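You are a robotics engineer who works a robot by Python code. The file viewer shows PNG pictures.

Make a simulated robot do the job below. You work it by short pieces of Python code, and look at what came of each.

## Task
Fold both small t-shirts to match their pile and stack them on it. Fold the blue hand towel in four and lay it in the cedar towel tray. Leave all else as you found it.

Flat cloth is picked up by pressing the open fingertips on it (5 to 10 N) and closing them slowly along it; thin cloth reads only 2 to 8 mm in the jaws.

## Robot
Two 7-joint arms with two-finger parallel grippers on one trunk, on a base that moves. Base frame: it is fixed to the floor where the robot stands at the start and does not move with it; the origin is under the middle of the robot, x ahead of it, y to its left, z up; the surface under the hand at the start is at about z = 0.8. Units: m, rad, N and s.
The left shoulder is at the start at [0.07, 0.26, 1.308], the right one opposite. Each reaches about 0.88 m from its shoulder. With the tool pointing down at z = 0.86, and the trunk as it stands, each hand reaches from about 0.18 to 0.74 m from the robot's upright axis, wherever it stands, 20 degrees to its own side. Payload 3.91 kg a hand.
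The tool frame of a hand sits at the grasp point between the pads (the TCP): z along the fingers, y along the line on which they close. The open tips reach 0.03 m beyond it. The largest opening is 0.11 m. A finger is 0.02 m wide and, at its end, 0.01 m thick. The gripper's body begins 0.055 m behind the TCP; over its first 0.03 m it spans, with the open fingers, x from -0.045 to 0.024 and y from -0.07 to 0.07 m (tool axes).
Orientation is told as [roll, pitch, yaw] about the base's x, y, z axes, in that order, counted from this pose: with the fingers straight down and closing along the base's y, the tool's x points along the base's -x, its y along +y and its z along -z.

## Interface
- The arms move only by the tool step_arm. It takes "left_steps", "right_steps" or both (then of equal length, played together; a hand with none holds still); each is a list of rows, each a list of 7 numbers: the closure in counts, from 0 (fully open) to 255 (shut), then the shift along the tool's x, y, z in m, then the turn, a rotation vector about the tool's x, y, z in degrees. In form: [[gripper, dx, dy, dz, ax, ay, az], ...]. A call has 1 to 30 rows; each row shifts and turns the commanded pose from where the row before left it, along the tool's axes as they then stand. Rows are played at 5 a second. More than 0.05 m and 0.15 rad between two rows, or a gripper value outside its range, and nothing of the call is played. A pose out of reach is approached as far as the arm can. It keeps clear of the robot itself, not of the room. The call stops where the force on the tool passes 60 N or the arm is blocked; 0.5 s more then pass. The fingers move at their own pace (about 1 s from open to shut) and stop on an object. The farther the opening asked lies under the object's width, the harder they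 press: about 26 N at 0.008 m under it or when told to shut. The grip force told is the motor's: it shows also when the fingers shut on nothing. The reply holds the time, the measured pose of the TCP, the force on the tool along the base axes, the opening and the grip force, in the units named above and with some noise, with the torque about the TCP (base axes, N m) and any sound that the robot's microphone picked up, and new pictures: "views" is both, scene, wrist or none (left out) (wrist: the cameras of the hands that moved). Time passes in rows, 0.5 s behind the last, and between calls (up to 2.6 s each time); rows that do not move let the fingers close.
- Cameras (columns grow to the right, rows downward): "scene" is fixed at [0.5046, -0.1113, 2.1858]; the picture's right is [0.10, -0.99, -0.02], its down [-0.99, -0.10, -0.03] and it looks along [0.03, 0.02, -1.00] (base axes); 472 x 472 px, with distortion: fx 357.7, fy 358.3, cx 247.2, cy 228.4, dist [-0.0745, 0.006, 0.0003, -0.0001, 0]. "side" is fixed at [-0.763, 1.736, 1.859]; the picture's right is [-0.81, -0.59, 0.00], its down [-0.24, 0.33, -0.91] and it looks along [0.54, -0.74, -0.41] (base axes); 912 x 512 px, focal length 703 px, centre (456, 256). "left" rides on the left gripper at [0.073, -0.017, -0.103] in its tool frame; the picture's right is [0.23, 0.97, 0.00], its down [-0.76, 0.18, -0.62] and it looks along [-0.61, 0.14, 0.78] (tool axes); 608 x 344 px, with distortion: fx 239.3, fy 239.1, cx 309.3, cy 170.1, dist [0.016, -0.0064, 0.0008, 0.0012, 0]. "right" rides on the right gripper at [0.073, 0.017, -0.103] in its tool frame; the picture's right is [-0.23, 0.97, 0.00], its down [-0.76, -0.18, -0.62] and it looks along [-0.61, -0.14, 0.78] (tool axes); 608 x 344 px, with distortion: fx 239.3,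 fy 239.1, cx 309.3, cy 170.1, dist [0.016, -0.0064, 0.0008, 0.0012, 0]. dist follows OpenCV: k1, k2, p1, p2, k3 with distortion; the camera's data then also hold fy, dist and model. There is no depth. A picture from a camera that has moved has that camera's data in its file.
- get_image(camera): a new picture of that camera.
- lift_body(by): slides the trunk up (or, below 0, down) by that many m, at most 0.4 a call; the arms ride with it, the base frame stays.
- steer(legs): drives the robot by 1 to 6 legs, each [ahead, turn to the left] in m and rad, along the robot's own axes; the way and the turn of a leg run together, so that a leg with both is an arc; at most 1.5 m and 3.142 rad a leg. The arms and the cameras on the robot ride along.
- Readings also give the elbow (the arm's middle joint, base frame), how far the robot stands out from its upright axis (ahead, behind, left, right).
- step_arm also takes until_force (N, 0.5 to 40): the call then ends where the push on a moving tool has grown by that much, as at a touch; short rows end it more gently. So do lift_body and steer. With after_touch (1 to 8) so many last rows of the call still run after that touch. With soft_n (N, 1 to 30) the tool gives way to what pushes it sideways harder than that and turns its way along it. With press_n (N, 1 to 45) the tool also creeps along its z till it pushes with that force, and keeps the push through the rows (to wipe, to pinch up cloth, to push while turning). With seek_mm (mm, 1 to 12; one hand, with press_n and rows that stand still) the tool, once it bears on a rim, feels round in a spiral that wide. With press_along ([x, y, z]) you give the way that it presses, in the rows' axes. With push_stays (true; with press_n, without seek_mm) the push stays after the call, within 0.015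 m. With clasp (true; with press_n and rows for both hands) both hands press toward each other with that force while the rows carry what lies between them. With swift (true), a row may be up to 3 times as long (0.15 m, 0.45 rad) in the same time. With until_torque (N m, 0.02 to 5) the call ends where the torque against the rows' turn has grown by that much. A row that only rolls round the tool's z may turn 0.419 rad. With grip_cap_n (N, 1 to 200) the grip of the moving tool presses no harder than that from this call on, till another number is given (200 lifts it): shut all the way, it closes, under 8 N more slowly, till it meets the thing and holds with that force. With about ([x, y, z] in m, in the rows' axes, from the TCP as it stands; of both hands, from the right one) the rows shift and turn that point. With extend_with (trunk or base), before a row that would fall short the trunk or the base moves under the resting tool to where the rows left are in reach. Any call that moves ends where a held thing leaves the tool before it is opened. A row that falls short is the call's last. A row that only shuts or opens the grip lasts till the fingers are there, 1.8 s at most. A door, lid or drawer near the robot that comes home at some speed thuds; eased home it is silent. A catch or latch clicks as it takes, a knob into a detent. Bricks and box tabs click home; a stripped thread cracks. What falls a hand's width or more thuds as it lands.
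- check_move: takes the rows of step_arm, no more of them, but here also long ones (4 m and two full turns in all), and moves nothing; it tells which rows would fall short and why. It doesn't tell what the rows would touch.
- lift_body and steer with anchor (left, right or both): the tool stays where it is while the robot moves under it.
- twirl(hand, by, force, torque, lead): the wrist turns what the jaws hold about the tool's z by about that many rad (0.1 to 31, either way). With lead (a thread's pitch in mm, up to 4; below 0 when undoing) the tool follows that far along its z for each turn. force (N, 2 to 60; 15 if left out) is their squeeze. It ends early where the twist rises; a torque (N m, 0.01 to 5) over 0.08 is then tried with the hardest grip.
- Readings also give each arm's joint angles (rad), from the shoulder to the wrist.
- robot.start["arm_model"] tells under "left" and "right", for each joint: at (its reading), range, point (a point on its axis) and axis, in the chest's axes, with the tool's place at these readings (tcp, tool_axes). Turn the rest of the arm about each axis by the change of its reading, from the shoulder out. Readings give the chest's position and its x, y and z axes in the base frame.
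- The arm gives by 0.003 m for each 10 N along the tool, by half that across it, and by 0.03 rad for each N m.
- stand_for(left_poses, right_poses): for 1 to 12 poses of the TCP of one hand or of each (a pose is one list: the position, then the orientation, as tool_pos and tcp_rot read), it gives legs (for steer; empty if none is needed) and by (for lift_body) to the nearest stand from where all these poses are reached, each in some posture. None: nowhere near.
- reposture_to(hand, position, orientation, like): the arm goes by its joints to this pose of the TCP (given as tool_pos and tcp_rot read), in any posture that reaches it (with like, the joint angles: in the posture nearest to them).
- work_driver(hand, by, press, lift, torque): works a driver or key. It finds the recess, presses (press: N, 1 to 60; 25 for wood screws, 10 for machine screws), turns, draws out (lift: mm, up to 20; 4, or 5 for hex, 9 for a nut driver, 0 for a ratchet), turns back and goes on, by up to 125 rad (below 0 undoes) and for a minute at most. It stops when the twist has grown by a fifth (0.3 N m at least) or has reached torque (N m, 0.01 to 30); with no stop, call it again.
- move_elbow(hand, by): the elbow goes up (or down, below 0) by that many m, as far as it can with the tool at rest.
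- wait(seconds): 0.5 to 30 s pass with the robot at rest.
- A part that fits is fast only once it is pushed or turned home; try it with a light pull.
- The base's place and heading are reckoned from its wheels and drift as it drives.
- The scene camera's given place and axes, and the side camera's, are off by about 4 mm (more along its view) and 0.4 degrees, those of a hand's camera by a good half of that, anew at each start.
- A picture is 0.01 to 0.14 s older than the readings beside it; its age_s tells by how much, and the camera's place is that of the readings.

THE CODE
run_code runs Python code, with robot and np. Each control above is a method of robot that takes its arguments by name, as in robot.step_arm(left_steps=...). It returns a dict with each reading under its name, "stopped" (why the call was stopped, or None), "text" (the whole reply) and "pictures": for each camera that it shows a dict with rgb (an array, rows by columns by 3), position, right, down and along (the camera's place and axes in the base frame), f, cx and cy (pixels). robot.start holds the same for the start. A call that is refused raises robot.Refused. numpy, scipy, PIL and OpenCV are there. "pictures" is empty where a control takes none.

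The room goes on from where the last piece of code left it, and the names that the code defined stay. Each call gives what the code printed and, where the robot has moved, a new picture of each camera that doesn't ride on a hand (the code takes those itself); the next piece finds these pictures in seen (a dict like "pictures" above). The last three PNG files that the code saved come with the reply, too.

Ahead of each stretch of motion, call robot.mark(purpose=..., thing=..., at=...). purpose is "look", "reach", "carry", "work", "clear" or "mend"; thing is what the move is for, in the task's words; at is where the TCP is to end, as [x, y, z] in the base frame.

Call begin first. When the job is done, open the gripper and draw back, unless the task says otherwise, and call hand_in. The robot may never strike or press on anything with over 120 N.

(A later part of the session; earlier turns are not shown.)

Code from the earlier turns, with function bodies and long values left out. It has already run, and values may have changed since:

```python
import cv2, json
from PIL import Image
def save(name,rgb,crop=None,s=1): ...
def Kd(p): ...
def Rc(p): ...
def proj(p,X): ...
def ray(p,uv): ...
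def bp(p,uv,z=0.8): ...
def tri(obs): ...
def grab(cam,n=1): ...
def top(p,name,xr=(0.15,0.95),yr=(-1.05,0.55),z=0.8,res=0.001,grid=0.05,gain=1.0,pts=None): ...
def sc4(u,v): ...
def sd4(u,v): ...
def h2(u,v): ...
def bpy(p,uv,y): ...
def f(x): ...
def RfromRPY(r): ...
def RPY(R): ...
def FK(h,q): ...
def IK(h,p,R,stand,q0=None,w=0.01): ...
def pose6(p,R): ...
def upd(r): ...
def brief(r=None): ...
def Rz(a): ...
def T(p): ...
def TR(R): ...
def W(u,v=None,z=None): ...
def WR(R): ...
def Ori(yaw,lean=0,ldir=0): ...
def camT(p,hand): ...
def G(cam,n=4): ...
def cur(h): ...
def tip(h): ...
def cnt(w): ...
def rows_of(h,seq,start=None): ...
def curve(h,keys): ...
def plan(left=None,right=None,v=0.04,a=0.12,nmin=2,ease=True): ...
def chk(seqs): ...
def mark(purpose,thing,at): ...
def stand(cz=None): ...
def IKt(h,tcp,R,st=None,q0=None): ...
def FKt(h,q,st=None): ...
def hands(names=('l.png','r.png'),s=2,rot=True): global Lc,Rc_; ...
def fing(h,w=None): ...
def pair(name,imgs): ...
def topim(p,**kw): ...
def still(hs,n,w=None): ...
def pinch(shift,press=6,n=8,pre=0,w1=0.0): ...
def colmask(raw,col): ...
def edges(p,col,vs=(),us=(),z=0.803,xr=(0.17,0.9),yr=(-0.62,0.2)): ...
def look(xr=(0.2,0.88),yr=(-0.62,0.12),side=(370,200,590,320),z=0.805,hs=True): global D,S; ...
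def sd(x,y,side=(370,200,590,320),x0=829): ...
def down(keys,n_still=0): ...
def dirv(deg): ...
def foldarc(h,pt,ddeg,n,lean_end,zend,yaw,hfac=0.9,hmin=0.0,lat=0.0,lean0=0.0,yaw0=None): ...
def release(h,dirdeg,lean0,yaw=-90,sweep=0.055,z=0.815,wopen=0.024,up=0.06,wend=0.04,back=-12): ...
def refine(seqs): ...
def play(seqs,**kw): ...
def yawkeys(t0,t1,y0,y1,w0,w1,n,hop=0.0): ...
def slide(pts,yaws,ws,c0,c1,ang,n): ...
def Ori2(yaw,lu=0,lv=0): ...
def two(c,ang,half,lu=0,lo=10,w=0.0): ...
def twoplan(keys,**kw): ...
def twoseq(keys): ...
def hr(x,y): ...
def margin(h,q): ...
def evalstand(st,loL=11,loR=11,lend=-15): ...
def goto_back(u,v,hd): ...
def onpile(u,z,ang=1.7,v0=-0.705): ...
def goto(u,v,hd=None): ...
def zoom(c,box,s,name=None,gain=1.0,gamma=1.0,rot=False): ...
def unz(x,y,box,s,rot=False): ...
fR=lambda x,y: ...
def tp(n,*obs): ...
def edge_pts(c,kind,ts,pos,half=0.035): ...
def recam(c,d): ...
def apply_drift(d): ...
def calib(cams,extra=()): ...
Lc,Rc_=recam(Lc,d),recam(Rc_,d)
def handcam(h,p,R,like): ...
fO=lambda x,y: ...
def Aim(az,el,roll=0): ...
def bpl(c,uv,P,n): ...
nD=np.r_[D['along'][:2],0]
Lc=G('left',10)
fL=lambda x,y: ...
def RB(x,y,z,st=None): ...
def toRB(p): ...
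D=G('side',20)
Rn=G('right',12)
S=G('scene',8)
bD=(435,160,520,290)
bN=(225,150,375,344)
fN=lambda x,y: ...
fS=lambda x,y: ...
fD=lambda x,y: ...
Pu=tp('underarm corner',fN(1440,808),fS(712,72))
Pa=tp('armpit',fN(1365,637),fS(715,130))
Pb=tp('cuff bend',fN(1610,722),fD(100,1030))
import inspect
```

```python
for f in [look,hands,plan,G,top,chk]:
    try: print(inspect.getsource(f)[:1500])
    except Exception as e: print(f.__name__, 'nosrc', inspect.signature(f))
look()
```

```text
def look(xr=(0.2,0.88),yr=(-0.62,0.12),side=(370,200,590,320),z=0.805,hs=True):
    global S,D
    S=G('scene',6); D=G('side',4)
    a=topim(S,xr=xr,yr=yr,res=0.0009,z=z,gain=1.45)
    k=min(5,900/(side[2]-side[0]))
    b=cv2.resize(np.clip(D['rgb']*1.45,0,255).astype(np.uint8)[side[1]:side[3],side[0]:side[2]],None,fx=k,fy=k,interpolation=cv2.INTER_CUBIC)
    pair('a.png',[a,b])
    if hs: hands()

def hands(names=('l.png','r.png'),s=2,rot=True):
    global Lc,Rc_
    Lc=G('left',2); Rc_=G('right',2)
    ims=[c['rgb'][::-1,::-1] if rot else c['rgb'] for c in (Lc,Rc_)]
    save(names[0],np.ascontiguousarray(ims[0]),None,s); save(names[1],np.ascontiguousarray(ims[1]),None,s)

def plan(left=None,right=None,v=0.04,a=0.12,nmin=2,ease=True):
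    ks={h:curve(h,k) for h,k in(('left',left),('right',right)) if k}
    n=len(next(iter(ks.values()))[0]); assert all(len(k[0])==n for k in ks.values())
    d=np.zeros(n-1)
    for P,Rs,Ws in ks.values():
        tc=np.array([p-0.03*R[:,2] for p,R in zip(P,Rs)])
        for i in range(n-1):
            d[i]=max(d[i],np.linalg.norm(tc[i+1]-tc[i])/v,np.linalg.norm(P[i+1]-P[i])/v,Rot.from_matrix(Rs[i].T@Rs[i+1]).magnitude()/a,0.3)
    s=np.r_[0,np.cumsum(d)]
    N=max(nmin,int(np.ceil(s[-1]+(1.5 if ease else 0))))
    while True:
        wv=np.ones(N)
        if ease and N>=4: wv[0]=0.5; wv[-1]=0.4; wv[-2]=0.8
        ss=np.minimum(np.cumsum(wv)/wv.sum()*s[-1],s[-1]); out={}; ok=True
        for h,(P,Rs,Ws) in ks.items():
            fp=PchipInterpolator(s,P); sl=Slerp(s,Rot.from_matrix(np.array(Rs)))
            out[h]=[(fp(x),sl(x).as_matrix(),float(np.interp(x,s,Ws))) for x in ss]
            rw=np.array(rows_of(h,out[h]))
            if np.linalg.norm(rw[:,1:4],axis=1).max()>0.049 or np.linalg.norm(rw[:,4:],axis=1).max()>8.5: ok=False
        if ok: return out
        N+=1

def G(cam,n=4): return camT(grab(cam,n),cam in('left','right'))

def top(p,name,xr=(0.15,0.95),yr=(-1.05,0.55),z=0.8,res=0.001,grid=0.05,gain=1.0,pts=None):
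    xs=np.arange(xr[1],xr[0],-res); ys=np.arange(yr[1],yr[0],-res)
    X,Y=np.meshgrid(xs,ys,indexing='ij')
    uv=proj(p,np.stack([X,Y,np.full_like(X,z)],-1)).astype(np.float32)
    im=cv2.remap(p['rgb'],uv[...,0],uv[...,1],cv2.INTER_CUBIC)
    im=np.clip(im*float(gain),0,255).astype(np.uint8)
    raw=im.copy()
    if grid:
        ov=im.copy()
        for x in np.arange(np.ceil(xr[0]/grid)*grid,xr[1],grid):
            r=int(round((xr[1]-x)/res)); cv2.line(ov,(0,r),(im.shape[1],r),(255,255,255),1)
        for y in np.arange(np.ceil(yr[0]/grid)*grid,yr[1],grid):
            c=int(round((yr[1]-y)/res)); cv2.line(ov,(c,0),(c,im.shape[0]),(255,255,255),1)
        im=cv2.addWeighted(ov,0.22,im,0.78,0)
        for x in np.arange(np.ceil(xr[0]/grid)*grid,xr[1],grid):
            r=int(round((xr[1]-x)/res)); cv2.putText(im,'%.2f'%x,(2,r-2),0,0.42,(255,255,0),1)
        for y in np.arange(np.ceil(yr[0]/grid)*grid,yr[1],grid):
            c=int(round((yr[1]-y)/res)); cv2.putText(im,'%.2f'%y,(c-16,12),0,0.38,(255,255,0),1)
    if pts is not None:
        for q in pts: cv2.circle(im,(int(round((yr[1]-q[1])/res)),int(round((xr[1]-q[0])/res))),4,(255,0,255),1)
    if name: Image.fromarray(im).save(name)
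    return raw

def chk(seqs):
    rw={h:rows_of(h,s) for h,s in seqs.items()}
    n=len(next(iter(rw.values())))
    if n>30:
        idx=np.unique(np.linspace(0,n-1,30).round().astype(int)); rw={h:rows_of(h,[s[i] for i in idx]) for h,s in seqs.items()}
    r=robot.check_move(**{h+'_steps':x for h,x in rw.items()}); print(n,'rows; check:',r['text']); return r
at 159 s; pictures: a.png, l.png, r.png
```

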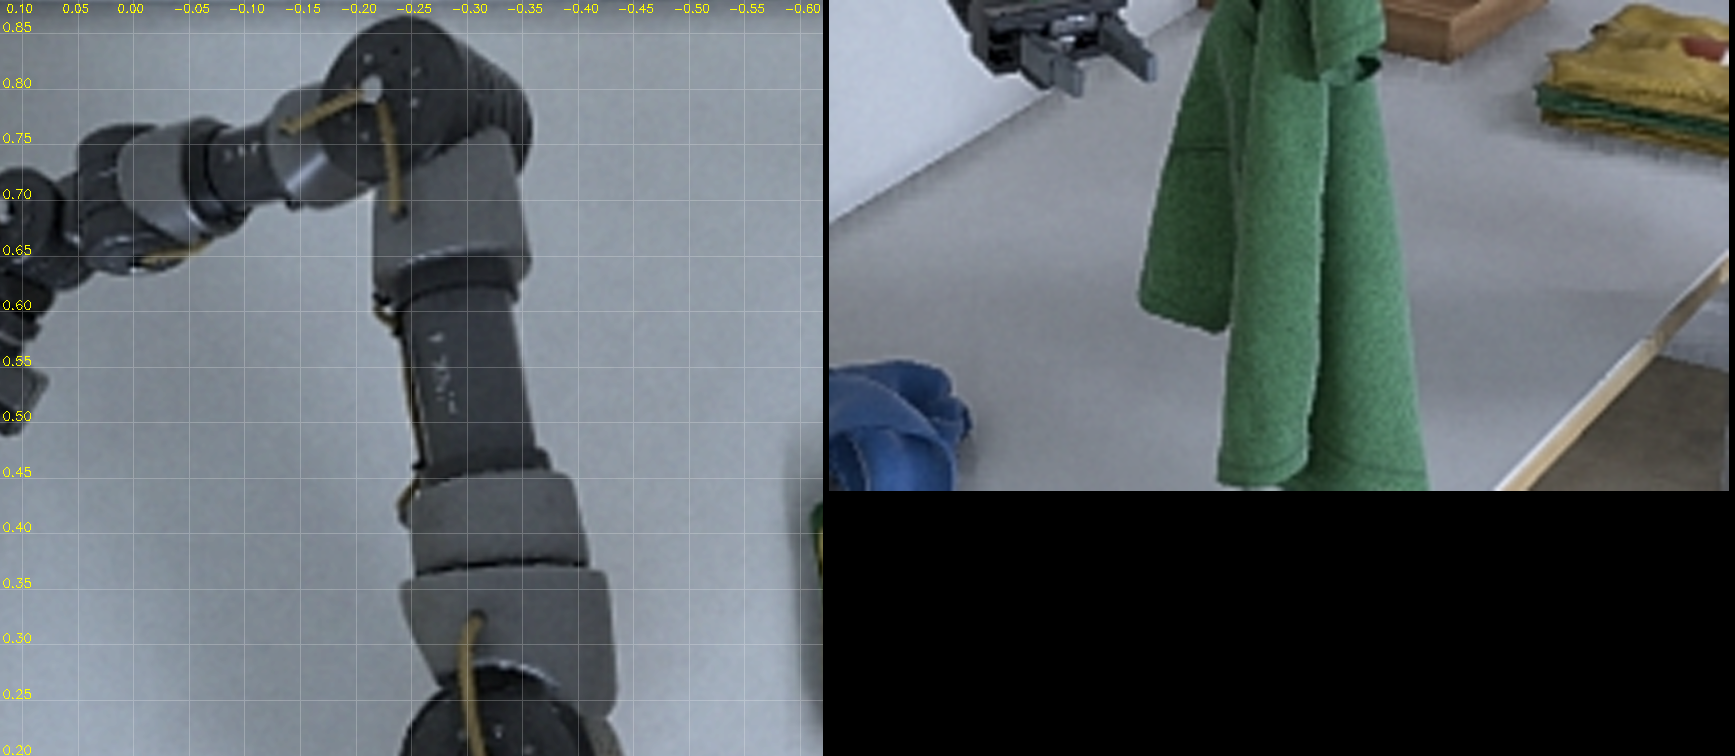

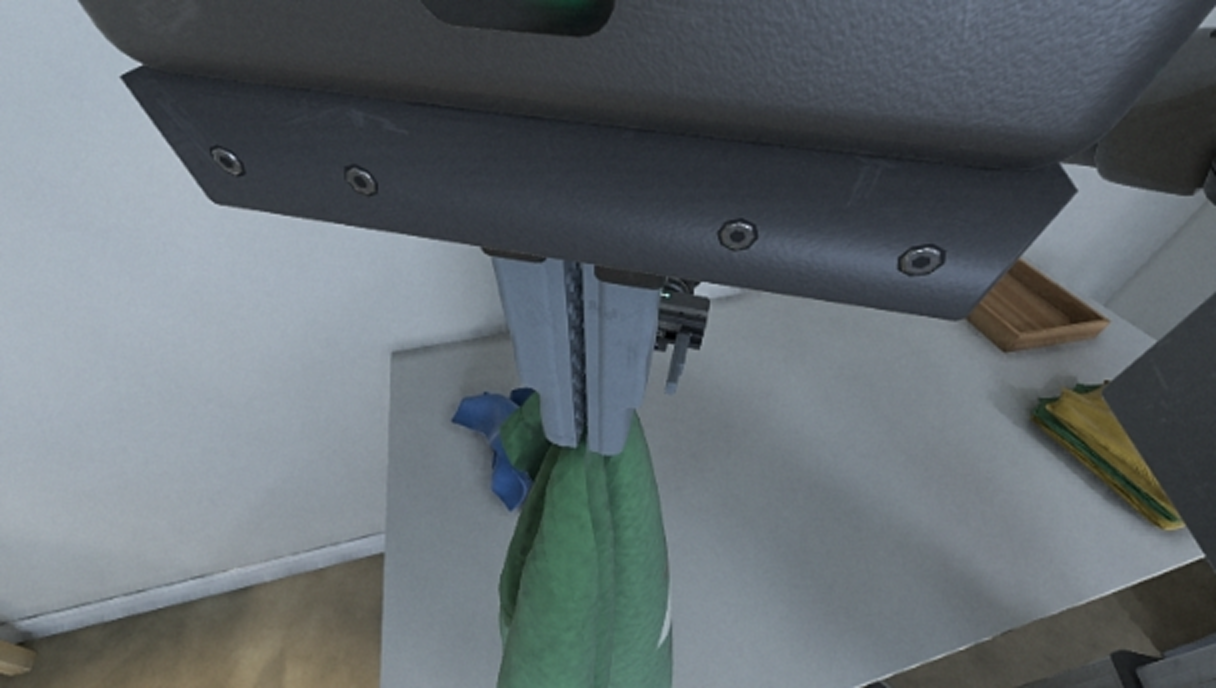

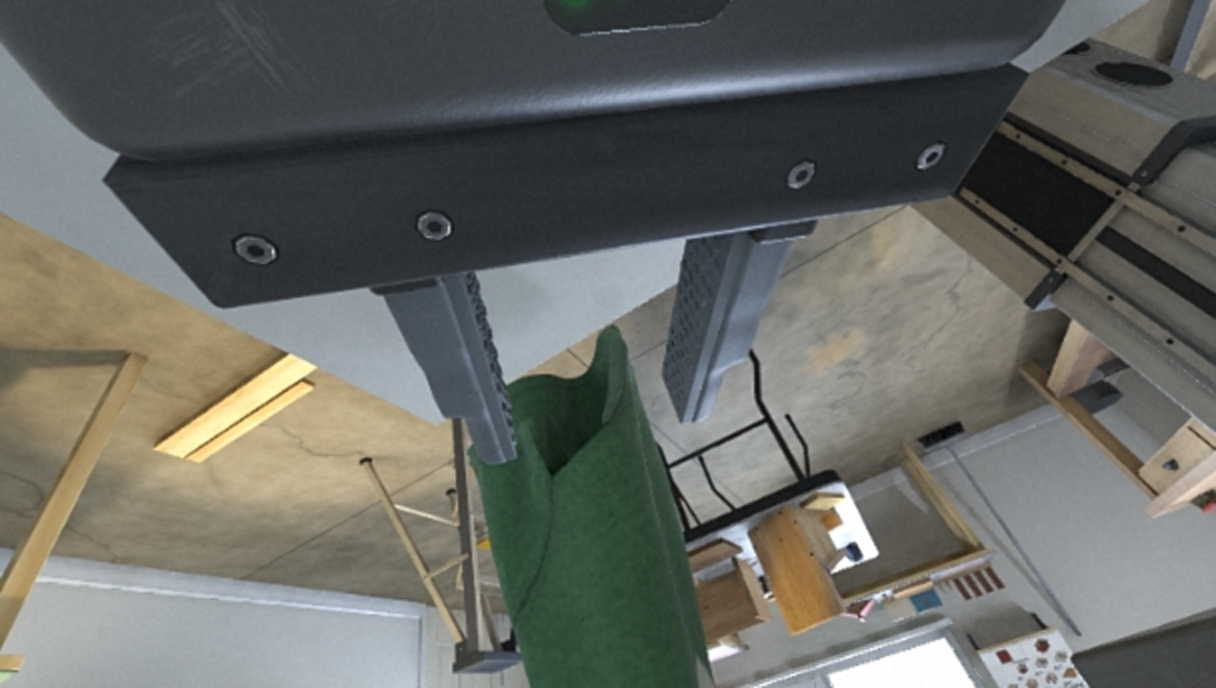

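```python
def ann(c,box,s,pts,gain=1.5,gamma=1.0,rot=False):
    im=zoom(c,box,s,None,gain,gamma,rot).copy()
    for k,p in pts.items():
        uv=np.array(proj(c,np.array(p,float))).ravel()
        if rot: uv=np.array([c['rgb'].shape[1]-1-uv[0],c['rgb'].shape[0]-1-uv[1]])
        x,y=int((uv[0]-box[0]+.5)*s),int((uv[1]-box[1]+.5)*s)
        cv2.circle(im,(x,y),4,(255,0,255),1); cv2.putText(im,str(k),(x+5,y-5),0,0.5,(255,255,0),1)
    return im
pts={'Pu':(0.352,0.222,1.012),'arm':(0.337,0.214,1.047),'bend':(0.34,0.27,1.0),'top':(0.29,0.25,0.98),'L':tip('left')}
pair('a.png',[ann(D,(400,80,560,340),3.5,pts,1.6),ann(Rc_,(200,0,420,220),4,pts,1.6,0.8)])
pair('b.png',[ann(Lc,(200,0,420,200),4,pts,1.4,0.9),ann(S,(0,130,260,400),3,pts,1.4,0.9)])
Image.fromarray(np.clip(D['rgb']*1.4,0,255).astype(np.uint8)).resize((1824,1024),Image.BICUBIC).save('c.png')
```

```text
at 159 s; pictures: a.png, b.png, c.png
```

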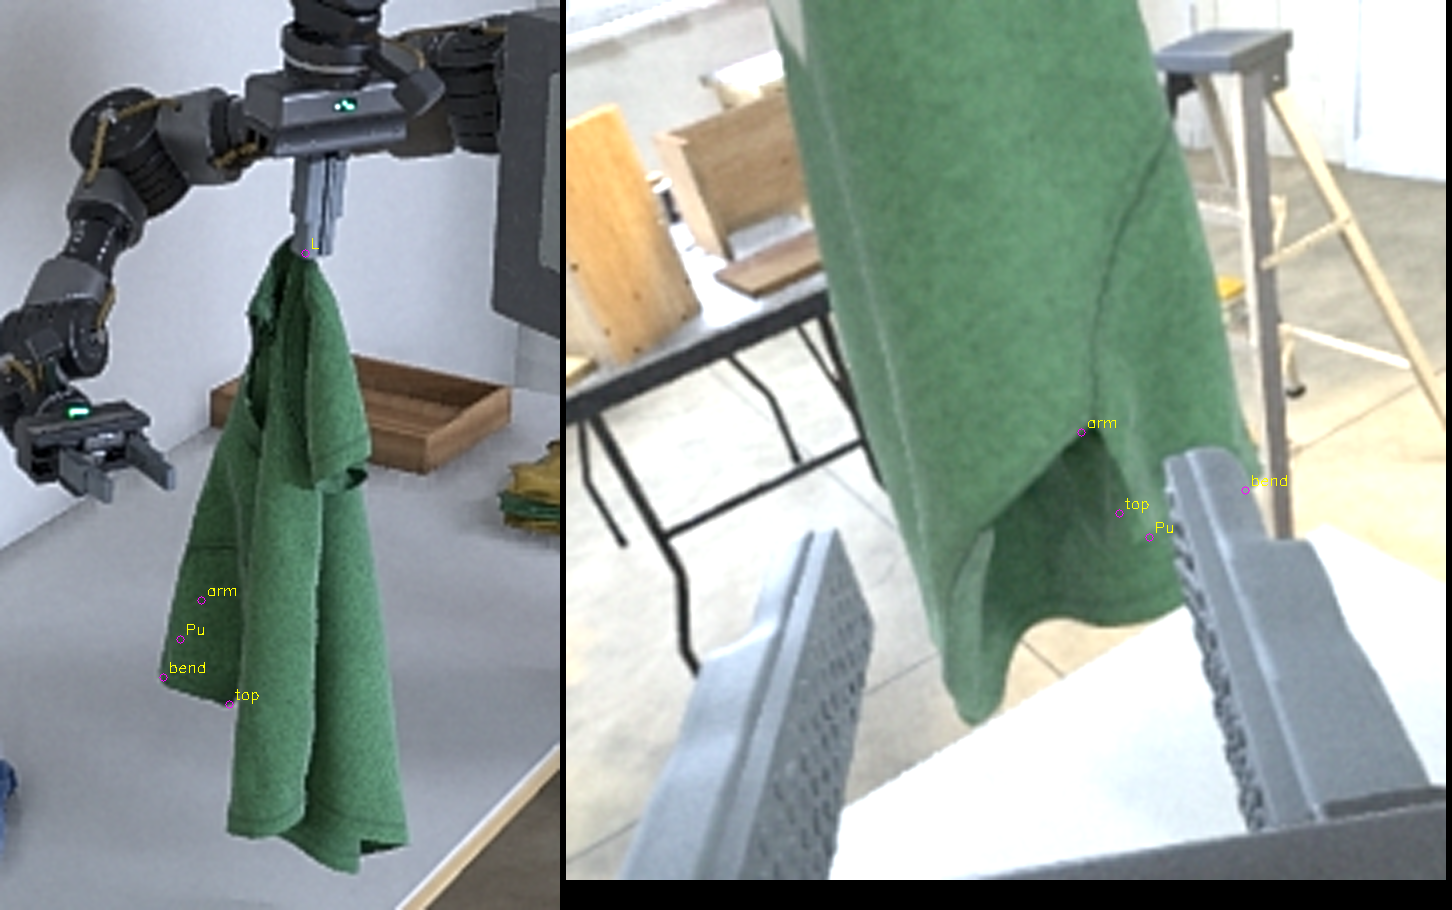

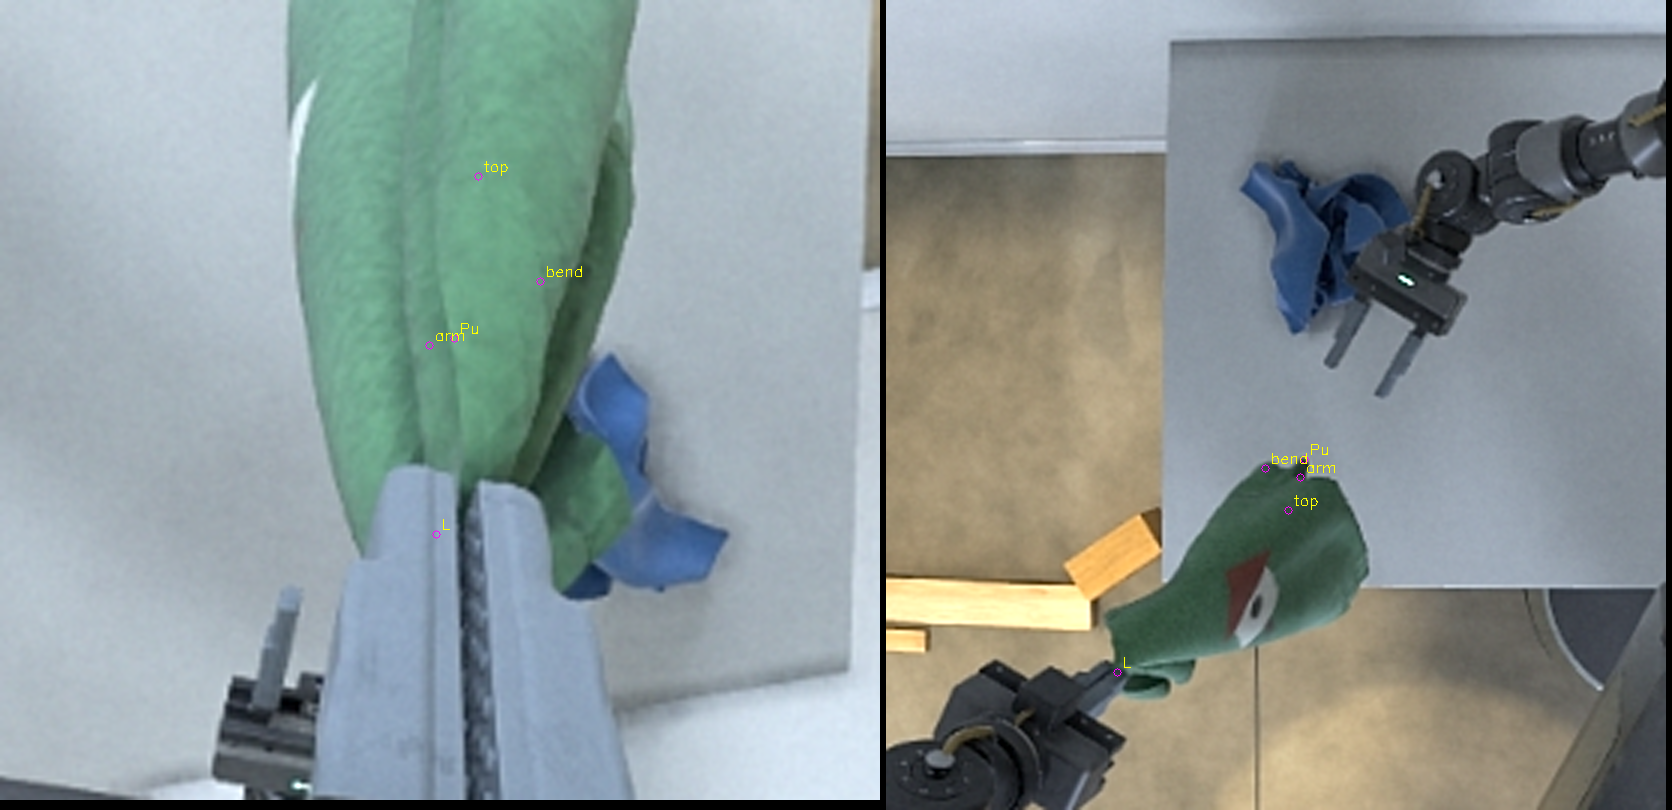

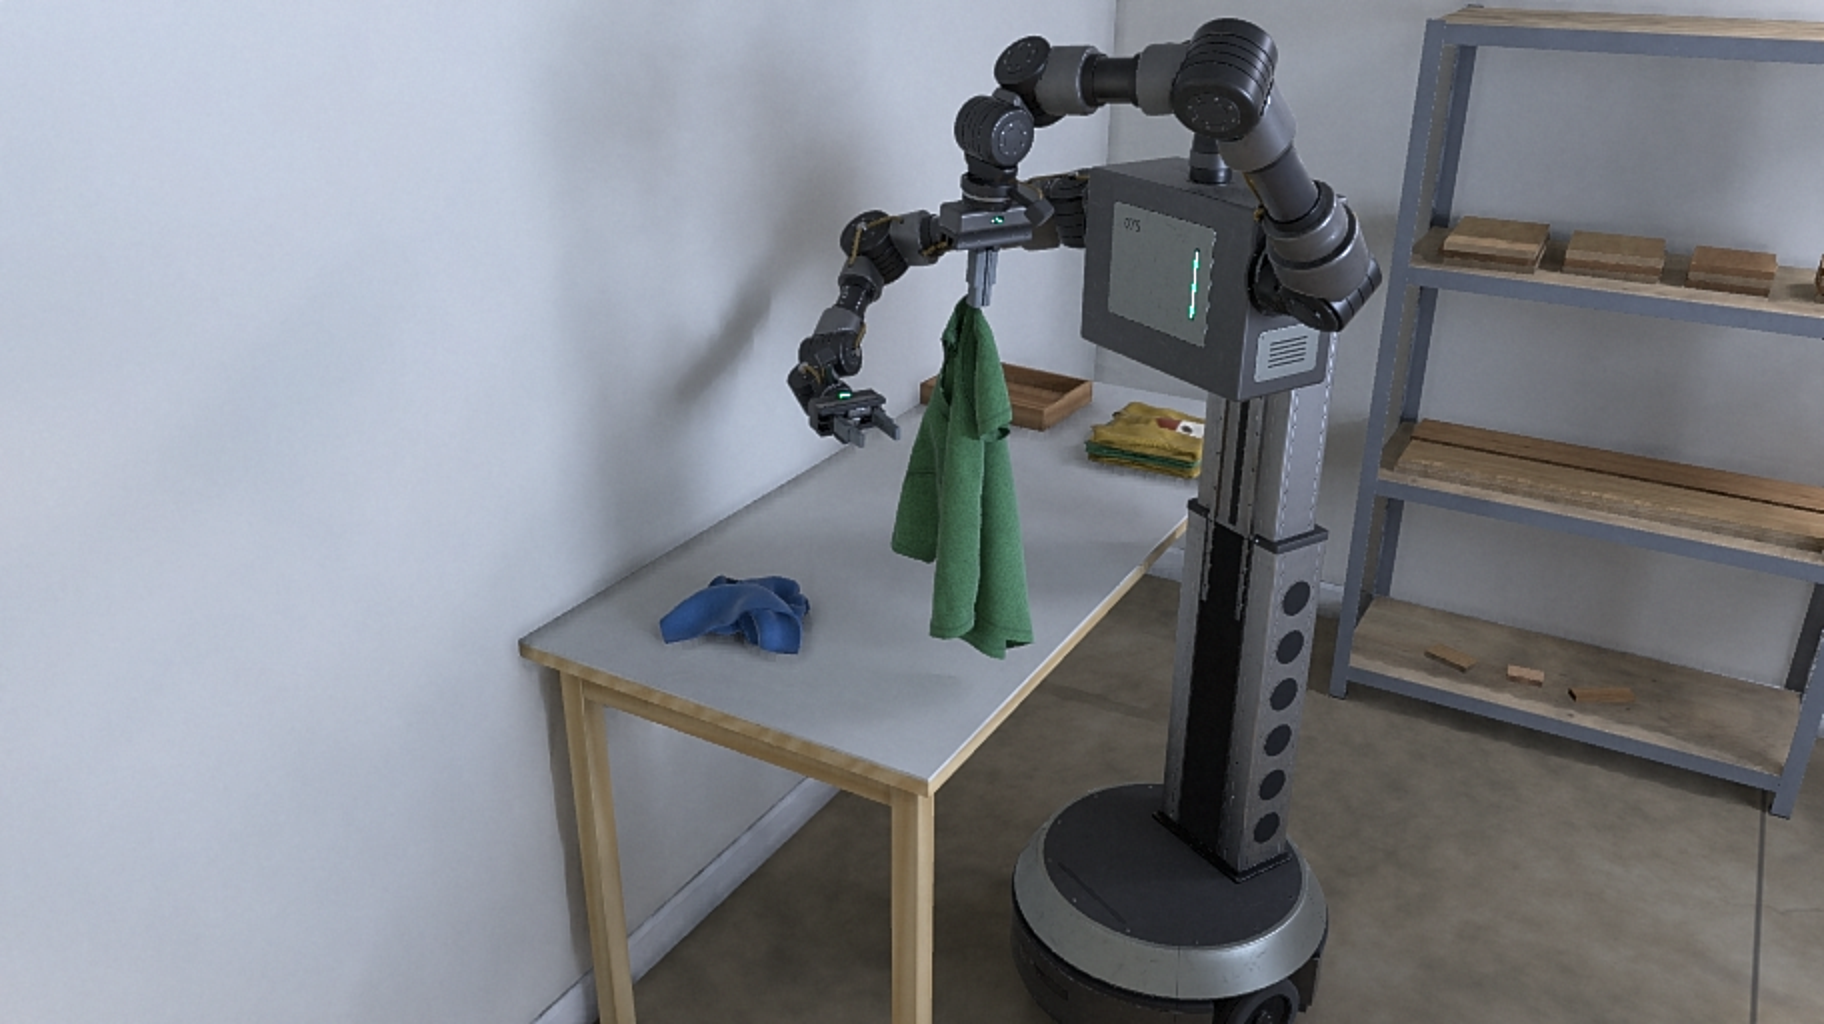

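```python
Pu=np.array([0.352,0.222,1.012]); az=138
d_=dirv(az); n_=dirv(az-90)
Rg=Aim(az,3)
pre=Pu-0.02*d_+0.008*n_+[0,0,0.008]
mid=Pu-0.075*d_+0.004*n_+[0,0,0.03]
sq=plan(right=[(mid,Aim(az+3,3),0.05),(pre,Rg,0.05)],v=0.03)
c=chk(sq)
if 'every row' in c['text']:
    mark('reach','green t-shirt',Pu)
    play(sq)
    Rc_=G('right',2); D=G('side',4); S=G('scene',4)
    pair('a.png',[ann(D,(400,180,560,340),4,pts,1.6),ann(Rc_,(200,0,420,220),4,pts,1.4,0.9)])
    pair('b.png',[ann(S,(60,200,200,350),6,pts,1.4,0.9)])
```

```text
7 rows; check: every row is in reach
t=161.0 stopped=None
 l T=[0.2217 0.2577 1.3949] rpy=[  0.1  -6.3 -24.4] F=[-0.7 -0.7 -0.4] w=0.0020 gf=25.7 q=[ 2.42  0.19 -1.98  1.64 -1.14  0.83  1.5 ]
 r T=[0.3934 0.1947 1.0214] rpy=[ -4.8  87.1 -42.9] F=[-1.5 -0.7 -2.1] w=0.0497 gf=0.2 q=[ 0.96  0.74 -1.81  1.56  0.35  0.52 -2.1 ]
 base T=[ 0.054 -0.209] hd=60.0 chest z 1.380
 >right joints allow a turn about the tool's z of: [5.934, -1.222]
  tip right [0.3711 0.2148 1.0199] err [-0.0011  0.0002 -0.0001]
at 161 s; pictures: scene, side, a.png, b.png
```

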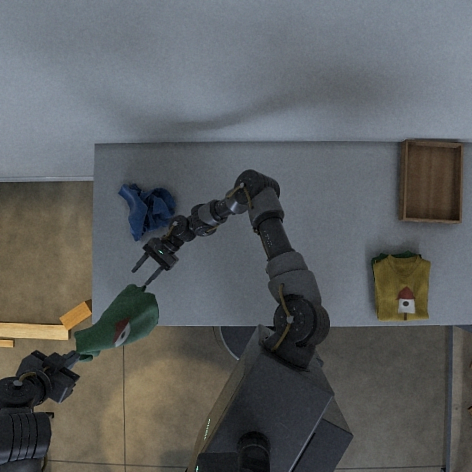

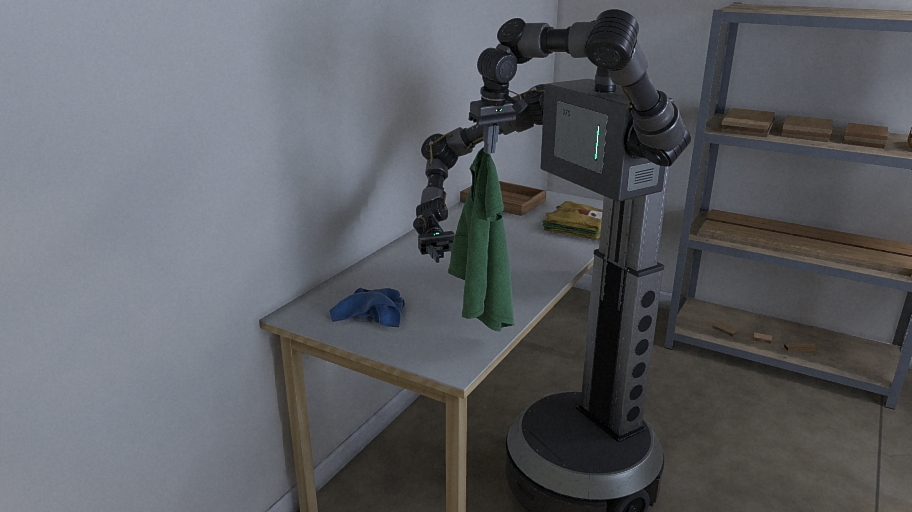

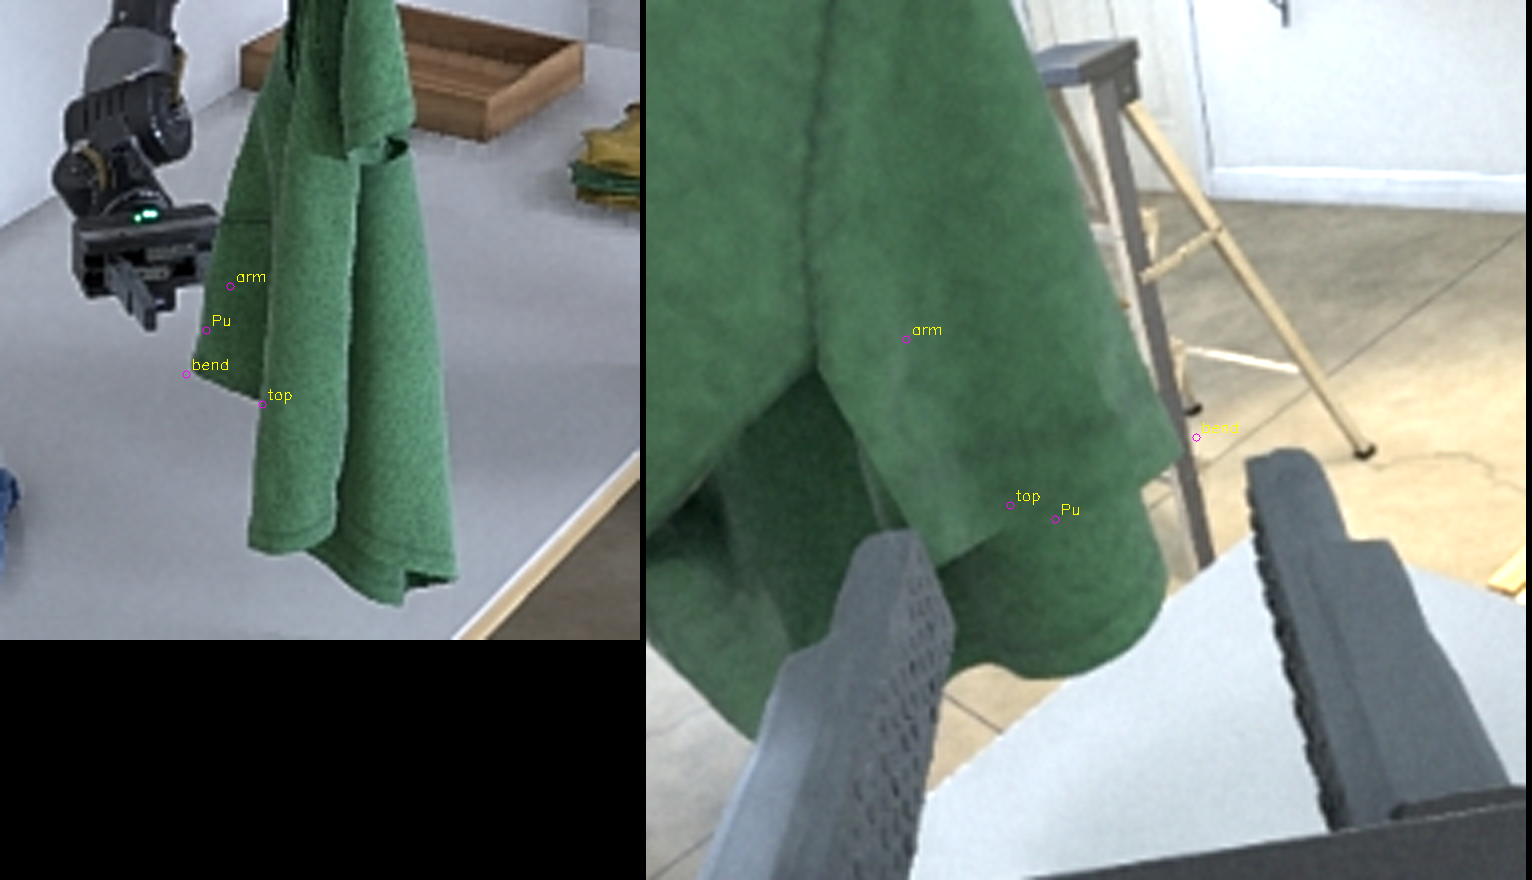

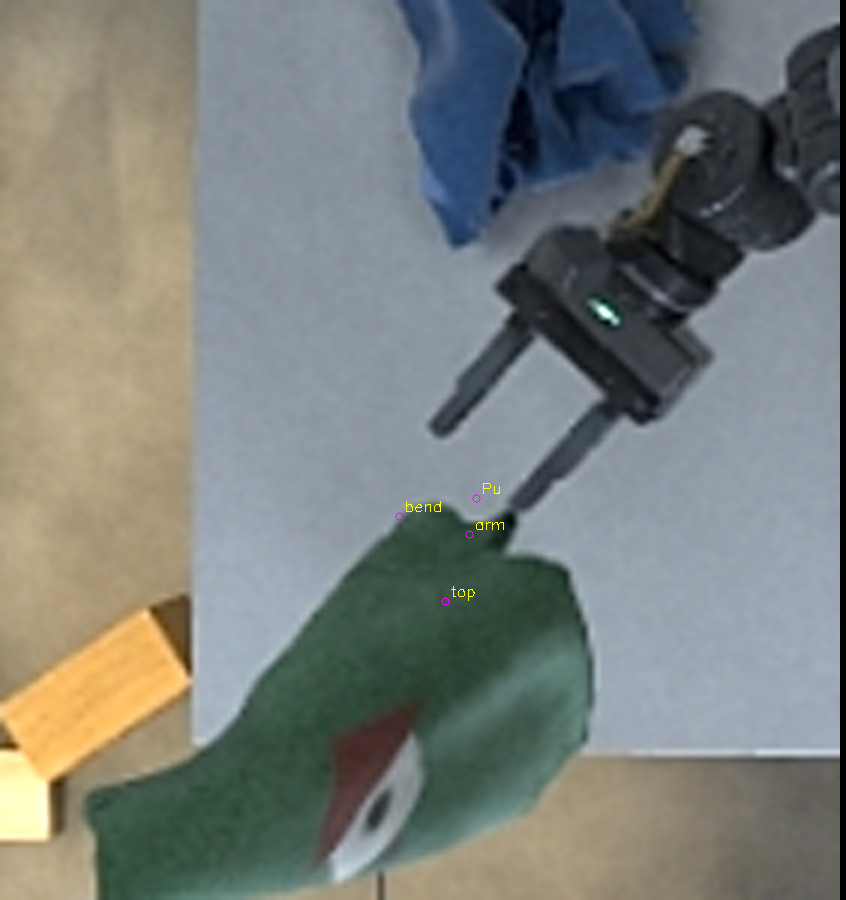

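```python
def uz(x,y,box,s,x0=0): return ((x-x0+.5)/s-.5+box[0],(y+.5)/s-.5+box[1])
bR=(200,0,420,220); bS=(60,200,200,350); bD=(400,180,560,340)
Pu=tp('Pu',(Rc_,uz(938,570,bR,4,646)),(S,uz(513,515,bS,6)))
Pa=tp('arm',(Rc_,uz(818,368,bR,4,646)),(S,uz(497,552,bS,6)))
Pb=tp('bend',(Rc_,uz(1180,458,bR,4,646)),(D,uz(194,372,bD,4)))
Pb2=tp('bend2',(Rc_,uz(1180,458,bR,4,646)),(D,uz(194,372,bD,4)),(S,uz(418,503,bS,6)))
print(fing('right'))
f=fing('right')
pts={'Pu':Pu,'arm':Pa,'bend':Pb,'f0':f[0],'f1':f[1]}
pair('a.png',[ann(S,(100,255,180,320),10,pts,1.7,0.8),ann(Rc_,(200,40,400,200),4,pts,1.6,0.9)])
```

```text
Pu [0.343 0.201 1.011] [[0.1, -0.0], [0.0, 0.0]]
arm [0.328 0.2   1.046] [[-1.6, 1.2], [-0.4, -0.1]]
bend [0.339 0.263 0.999] [[-1.7, -0.2], [-0.5, 0.2]]
bend2 [0.344 0.26  0.998] [[-0.6, 3.2], [-1.2, -0.6], [-0.2, 1.1]]
[array([0.35481362, 0.1959768 , 1.0100009 ]), array([0.34810444, 0.1885616 , 1.0100435 ]), array([0.38815825, 0.2328303 , 1.00978917]), array([0.39486743, 0.24024549, 1.00974657]), array([0.35412034, 0.19671881, 1.0299751 ]), array([0.34741116, 0.18930362, 1.0300177 ]), array([0.38746498, 0.23357232, 1.02976338]), array([0.39417416, 0.24098751, 1.02972078])]
at 161 s; pictures: a.png
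```

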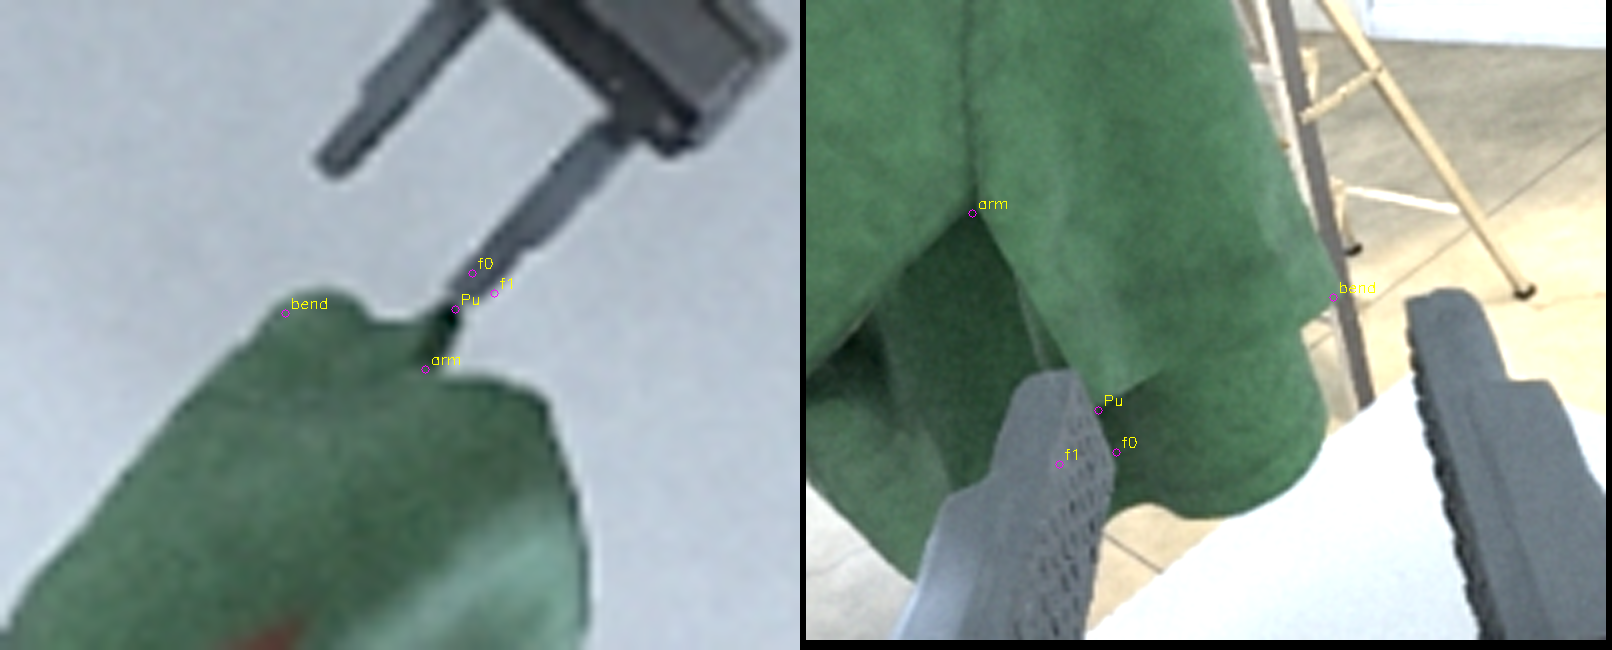

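```python
az=124; d_=dirv(az); n_=dirv(az-90)
k1=Pu-0.016*d_+0.003*n_+[0,0,0.006]
k2=Pu+0.027*d_+0.005*n_+[0,0,0.004]
sq=plan(right=[(k1,Aim(az+5,3),0.044),(k2,Aim(az,3),0.044)],v=0.016)
c=chk(sq)
if 'every row' in c['text']:
    play(sq)
    Rc_=G('right',2); D=G('side',4); S=G('scene',4)
    pair('a.png',[ann(S,(100,255,180,320),10,pts,1.7,0.8),ann(Rc_,(200,40,400,220),4,pts,1.6,0.9)])
```

```text
7 rows; check: every row is in reach
t=162.9 stopped=None
 l T=[0.2217 0.2579 1.3949] rpy=[  0.1  -6.3 -24.4] F=[-0.3 -0.4 -0.6] w=0.0020 gf=25.4 q=[ 2.42  0.19 -1.98  1.64 -1.14  0.83  1.5 ]
 r T=[0.3493 0.2013 1.0169] rpy=[  6.7  87.  -45.3] F=[-1.7 -0.5 -1.9] w=0.0439 gf=0.1 q=[ 0.85  0.69 -1.79  1.73  0.49  0.13 -2.23]
 base T=[ 0.054 -0.209] hd=60.0 chest z 1.380
 >right joints allow a turn about the tool's z of: [5.585, -0.873]
  tip right [0.3326 0.2261 1.0153] err [ 0.0006 -0.0003  0.0003]
at 163 s; pictures: scene, side, a.png
```

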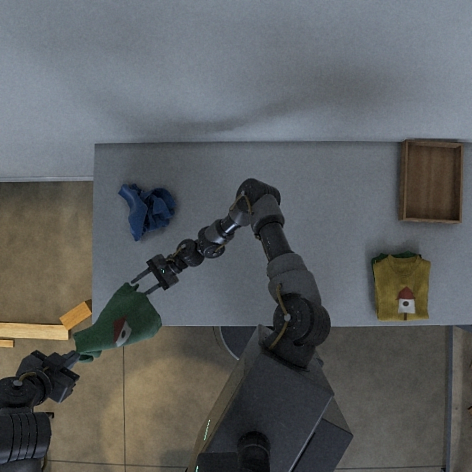

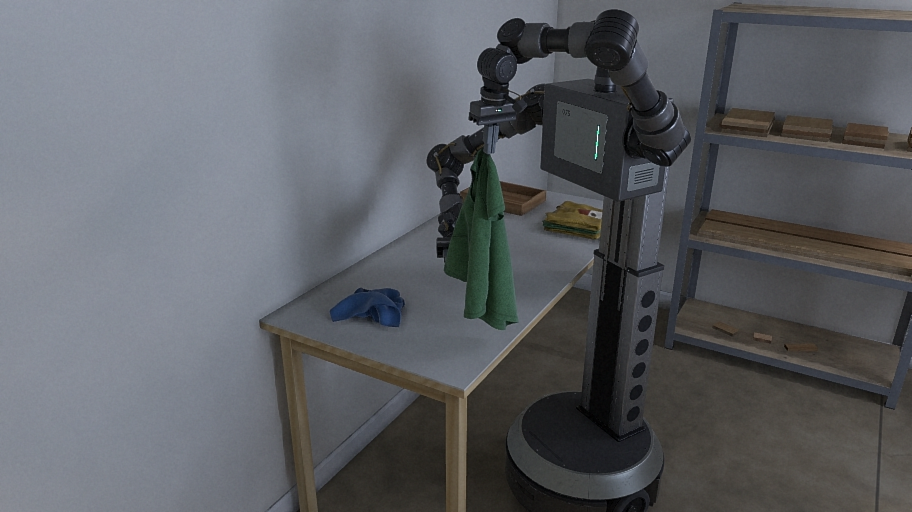

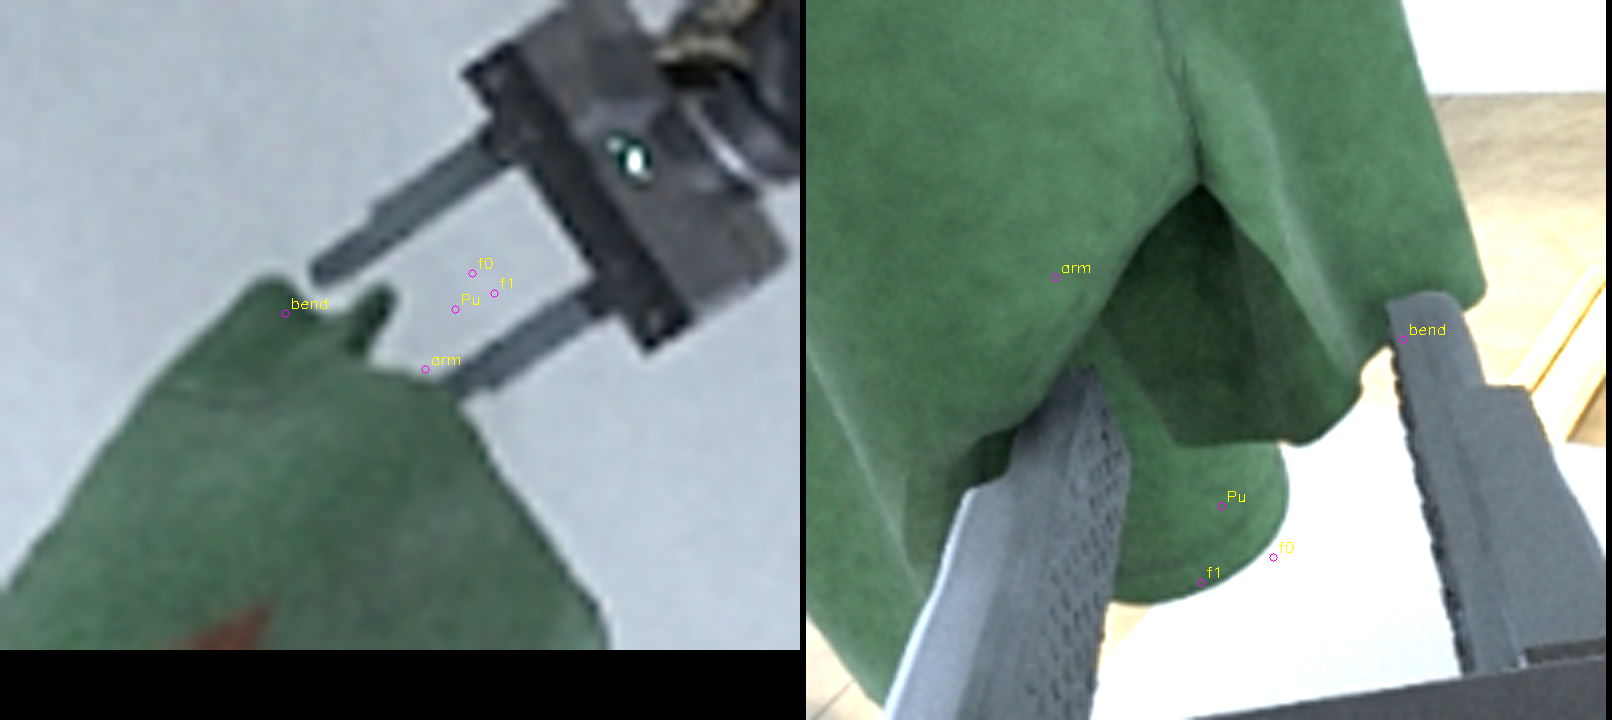

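```python
t0=tip('right'); R_=cur('right')[1]
sq={'right':[(t0+d_*0.004+n_*0.004,R_,0.036),(t0+d_*0.008+n_*0.006+[0,0,0.002],R_,0.026),(t0+d_*0.011+n_*0.006+[0,0,0.003],R_,0.014),(t0+d_*0.012+n_*0.005+[0,0,0.003],R_,0.0),(t0+d_*0.012+n_*0.005+[0,0,0.003],R_,0.0),(t0+d_*0.012+n_*0.005+[0,0,0.003],R_,0.0)]}
play(sq)
Rc_=G('right',2); D=G('side',4); S=G('scene',4)
pair('a.png',[ann(S,(100,255,180,320),10,{},1.7,0.8),ann(Rc_,(200,40,400,220),4,{},1.6,0.9)])
```

```text
t=166.3 stopped=None
 l T=[0.2217 0.2578 1.3949] rpy=[  0.1  -6.3 -24.4] F=[-0.8 -0.4 -0.6] w=0.0020 gf=25.5 q=[ 2.42  0.19 -1.98  1.64 -1.14  0.83  1.5 ]
 r T=[0.347  0.2144 1.0199] rpy=[  5.8  86.9 -46.1] F=[-1.7 -0.9 -2.2] w=0.0023 gf=26.1 q=[ 0.86  0.66 -1.78  1.7   0.47  0.13 -2.21]
 base T=[ 0.054 -0.209] hd=60.0 chest z 1.380
 >right joints allow a turn about the tool's z of: [5.76, -0.873]
  tip right [0.3303 0.2392 1.0183] err [ 0.0002  0.0003 -0.    ]
at 167 s; pictures: scene, side, a.png
```

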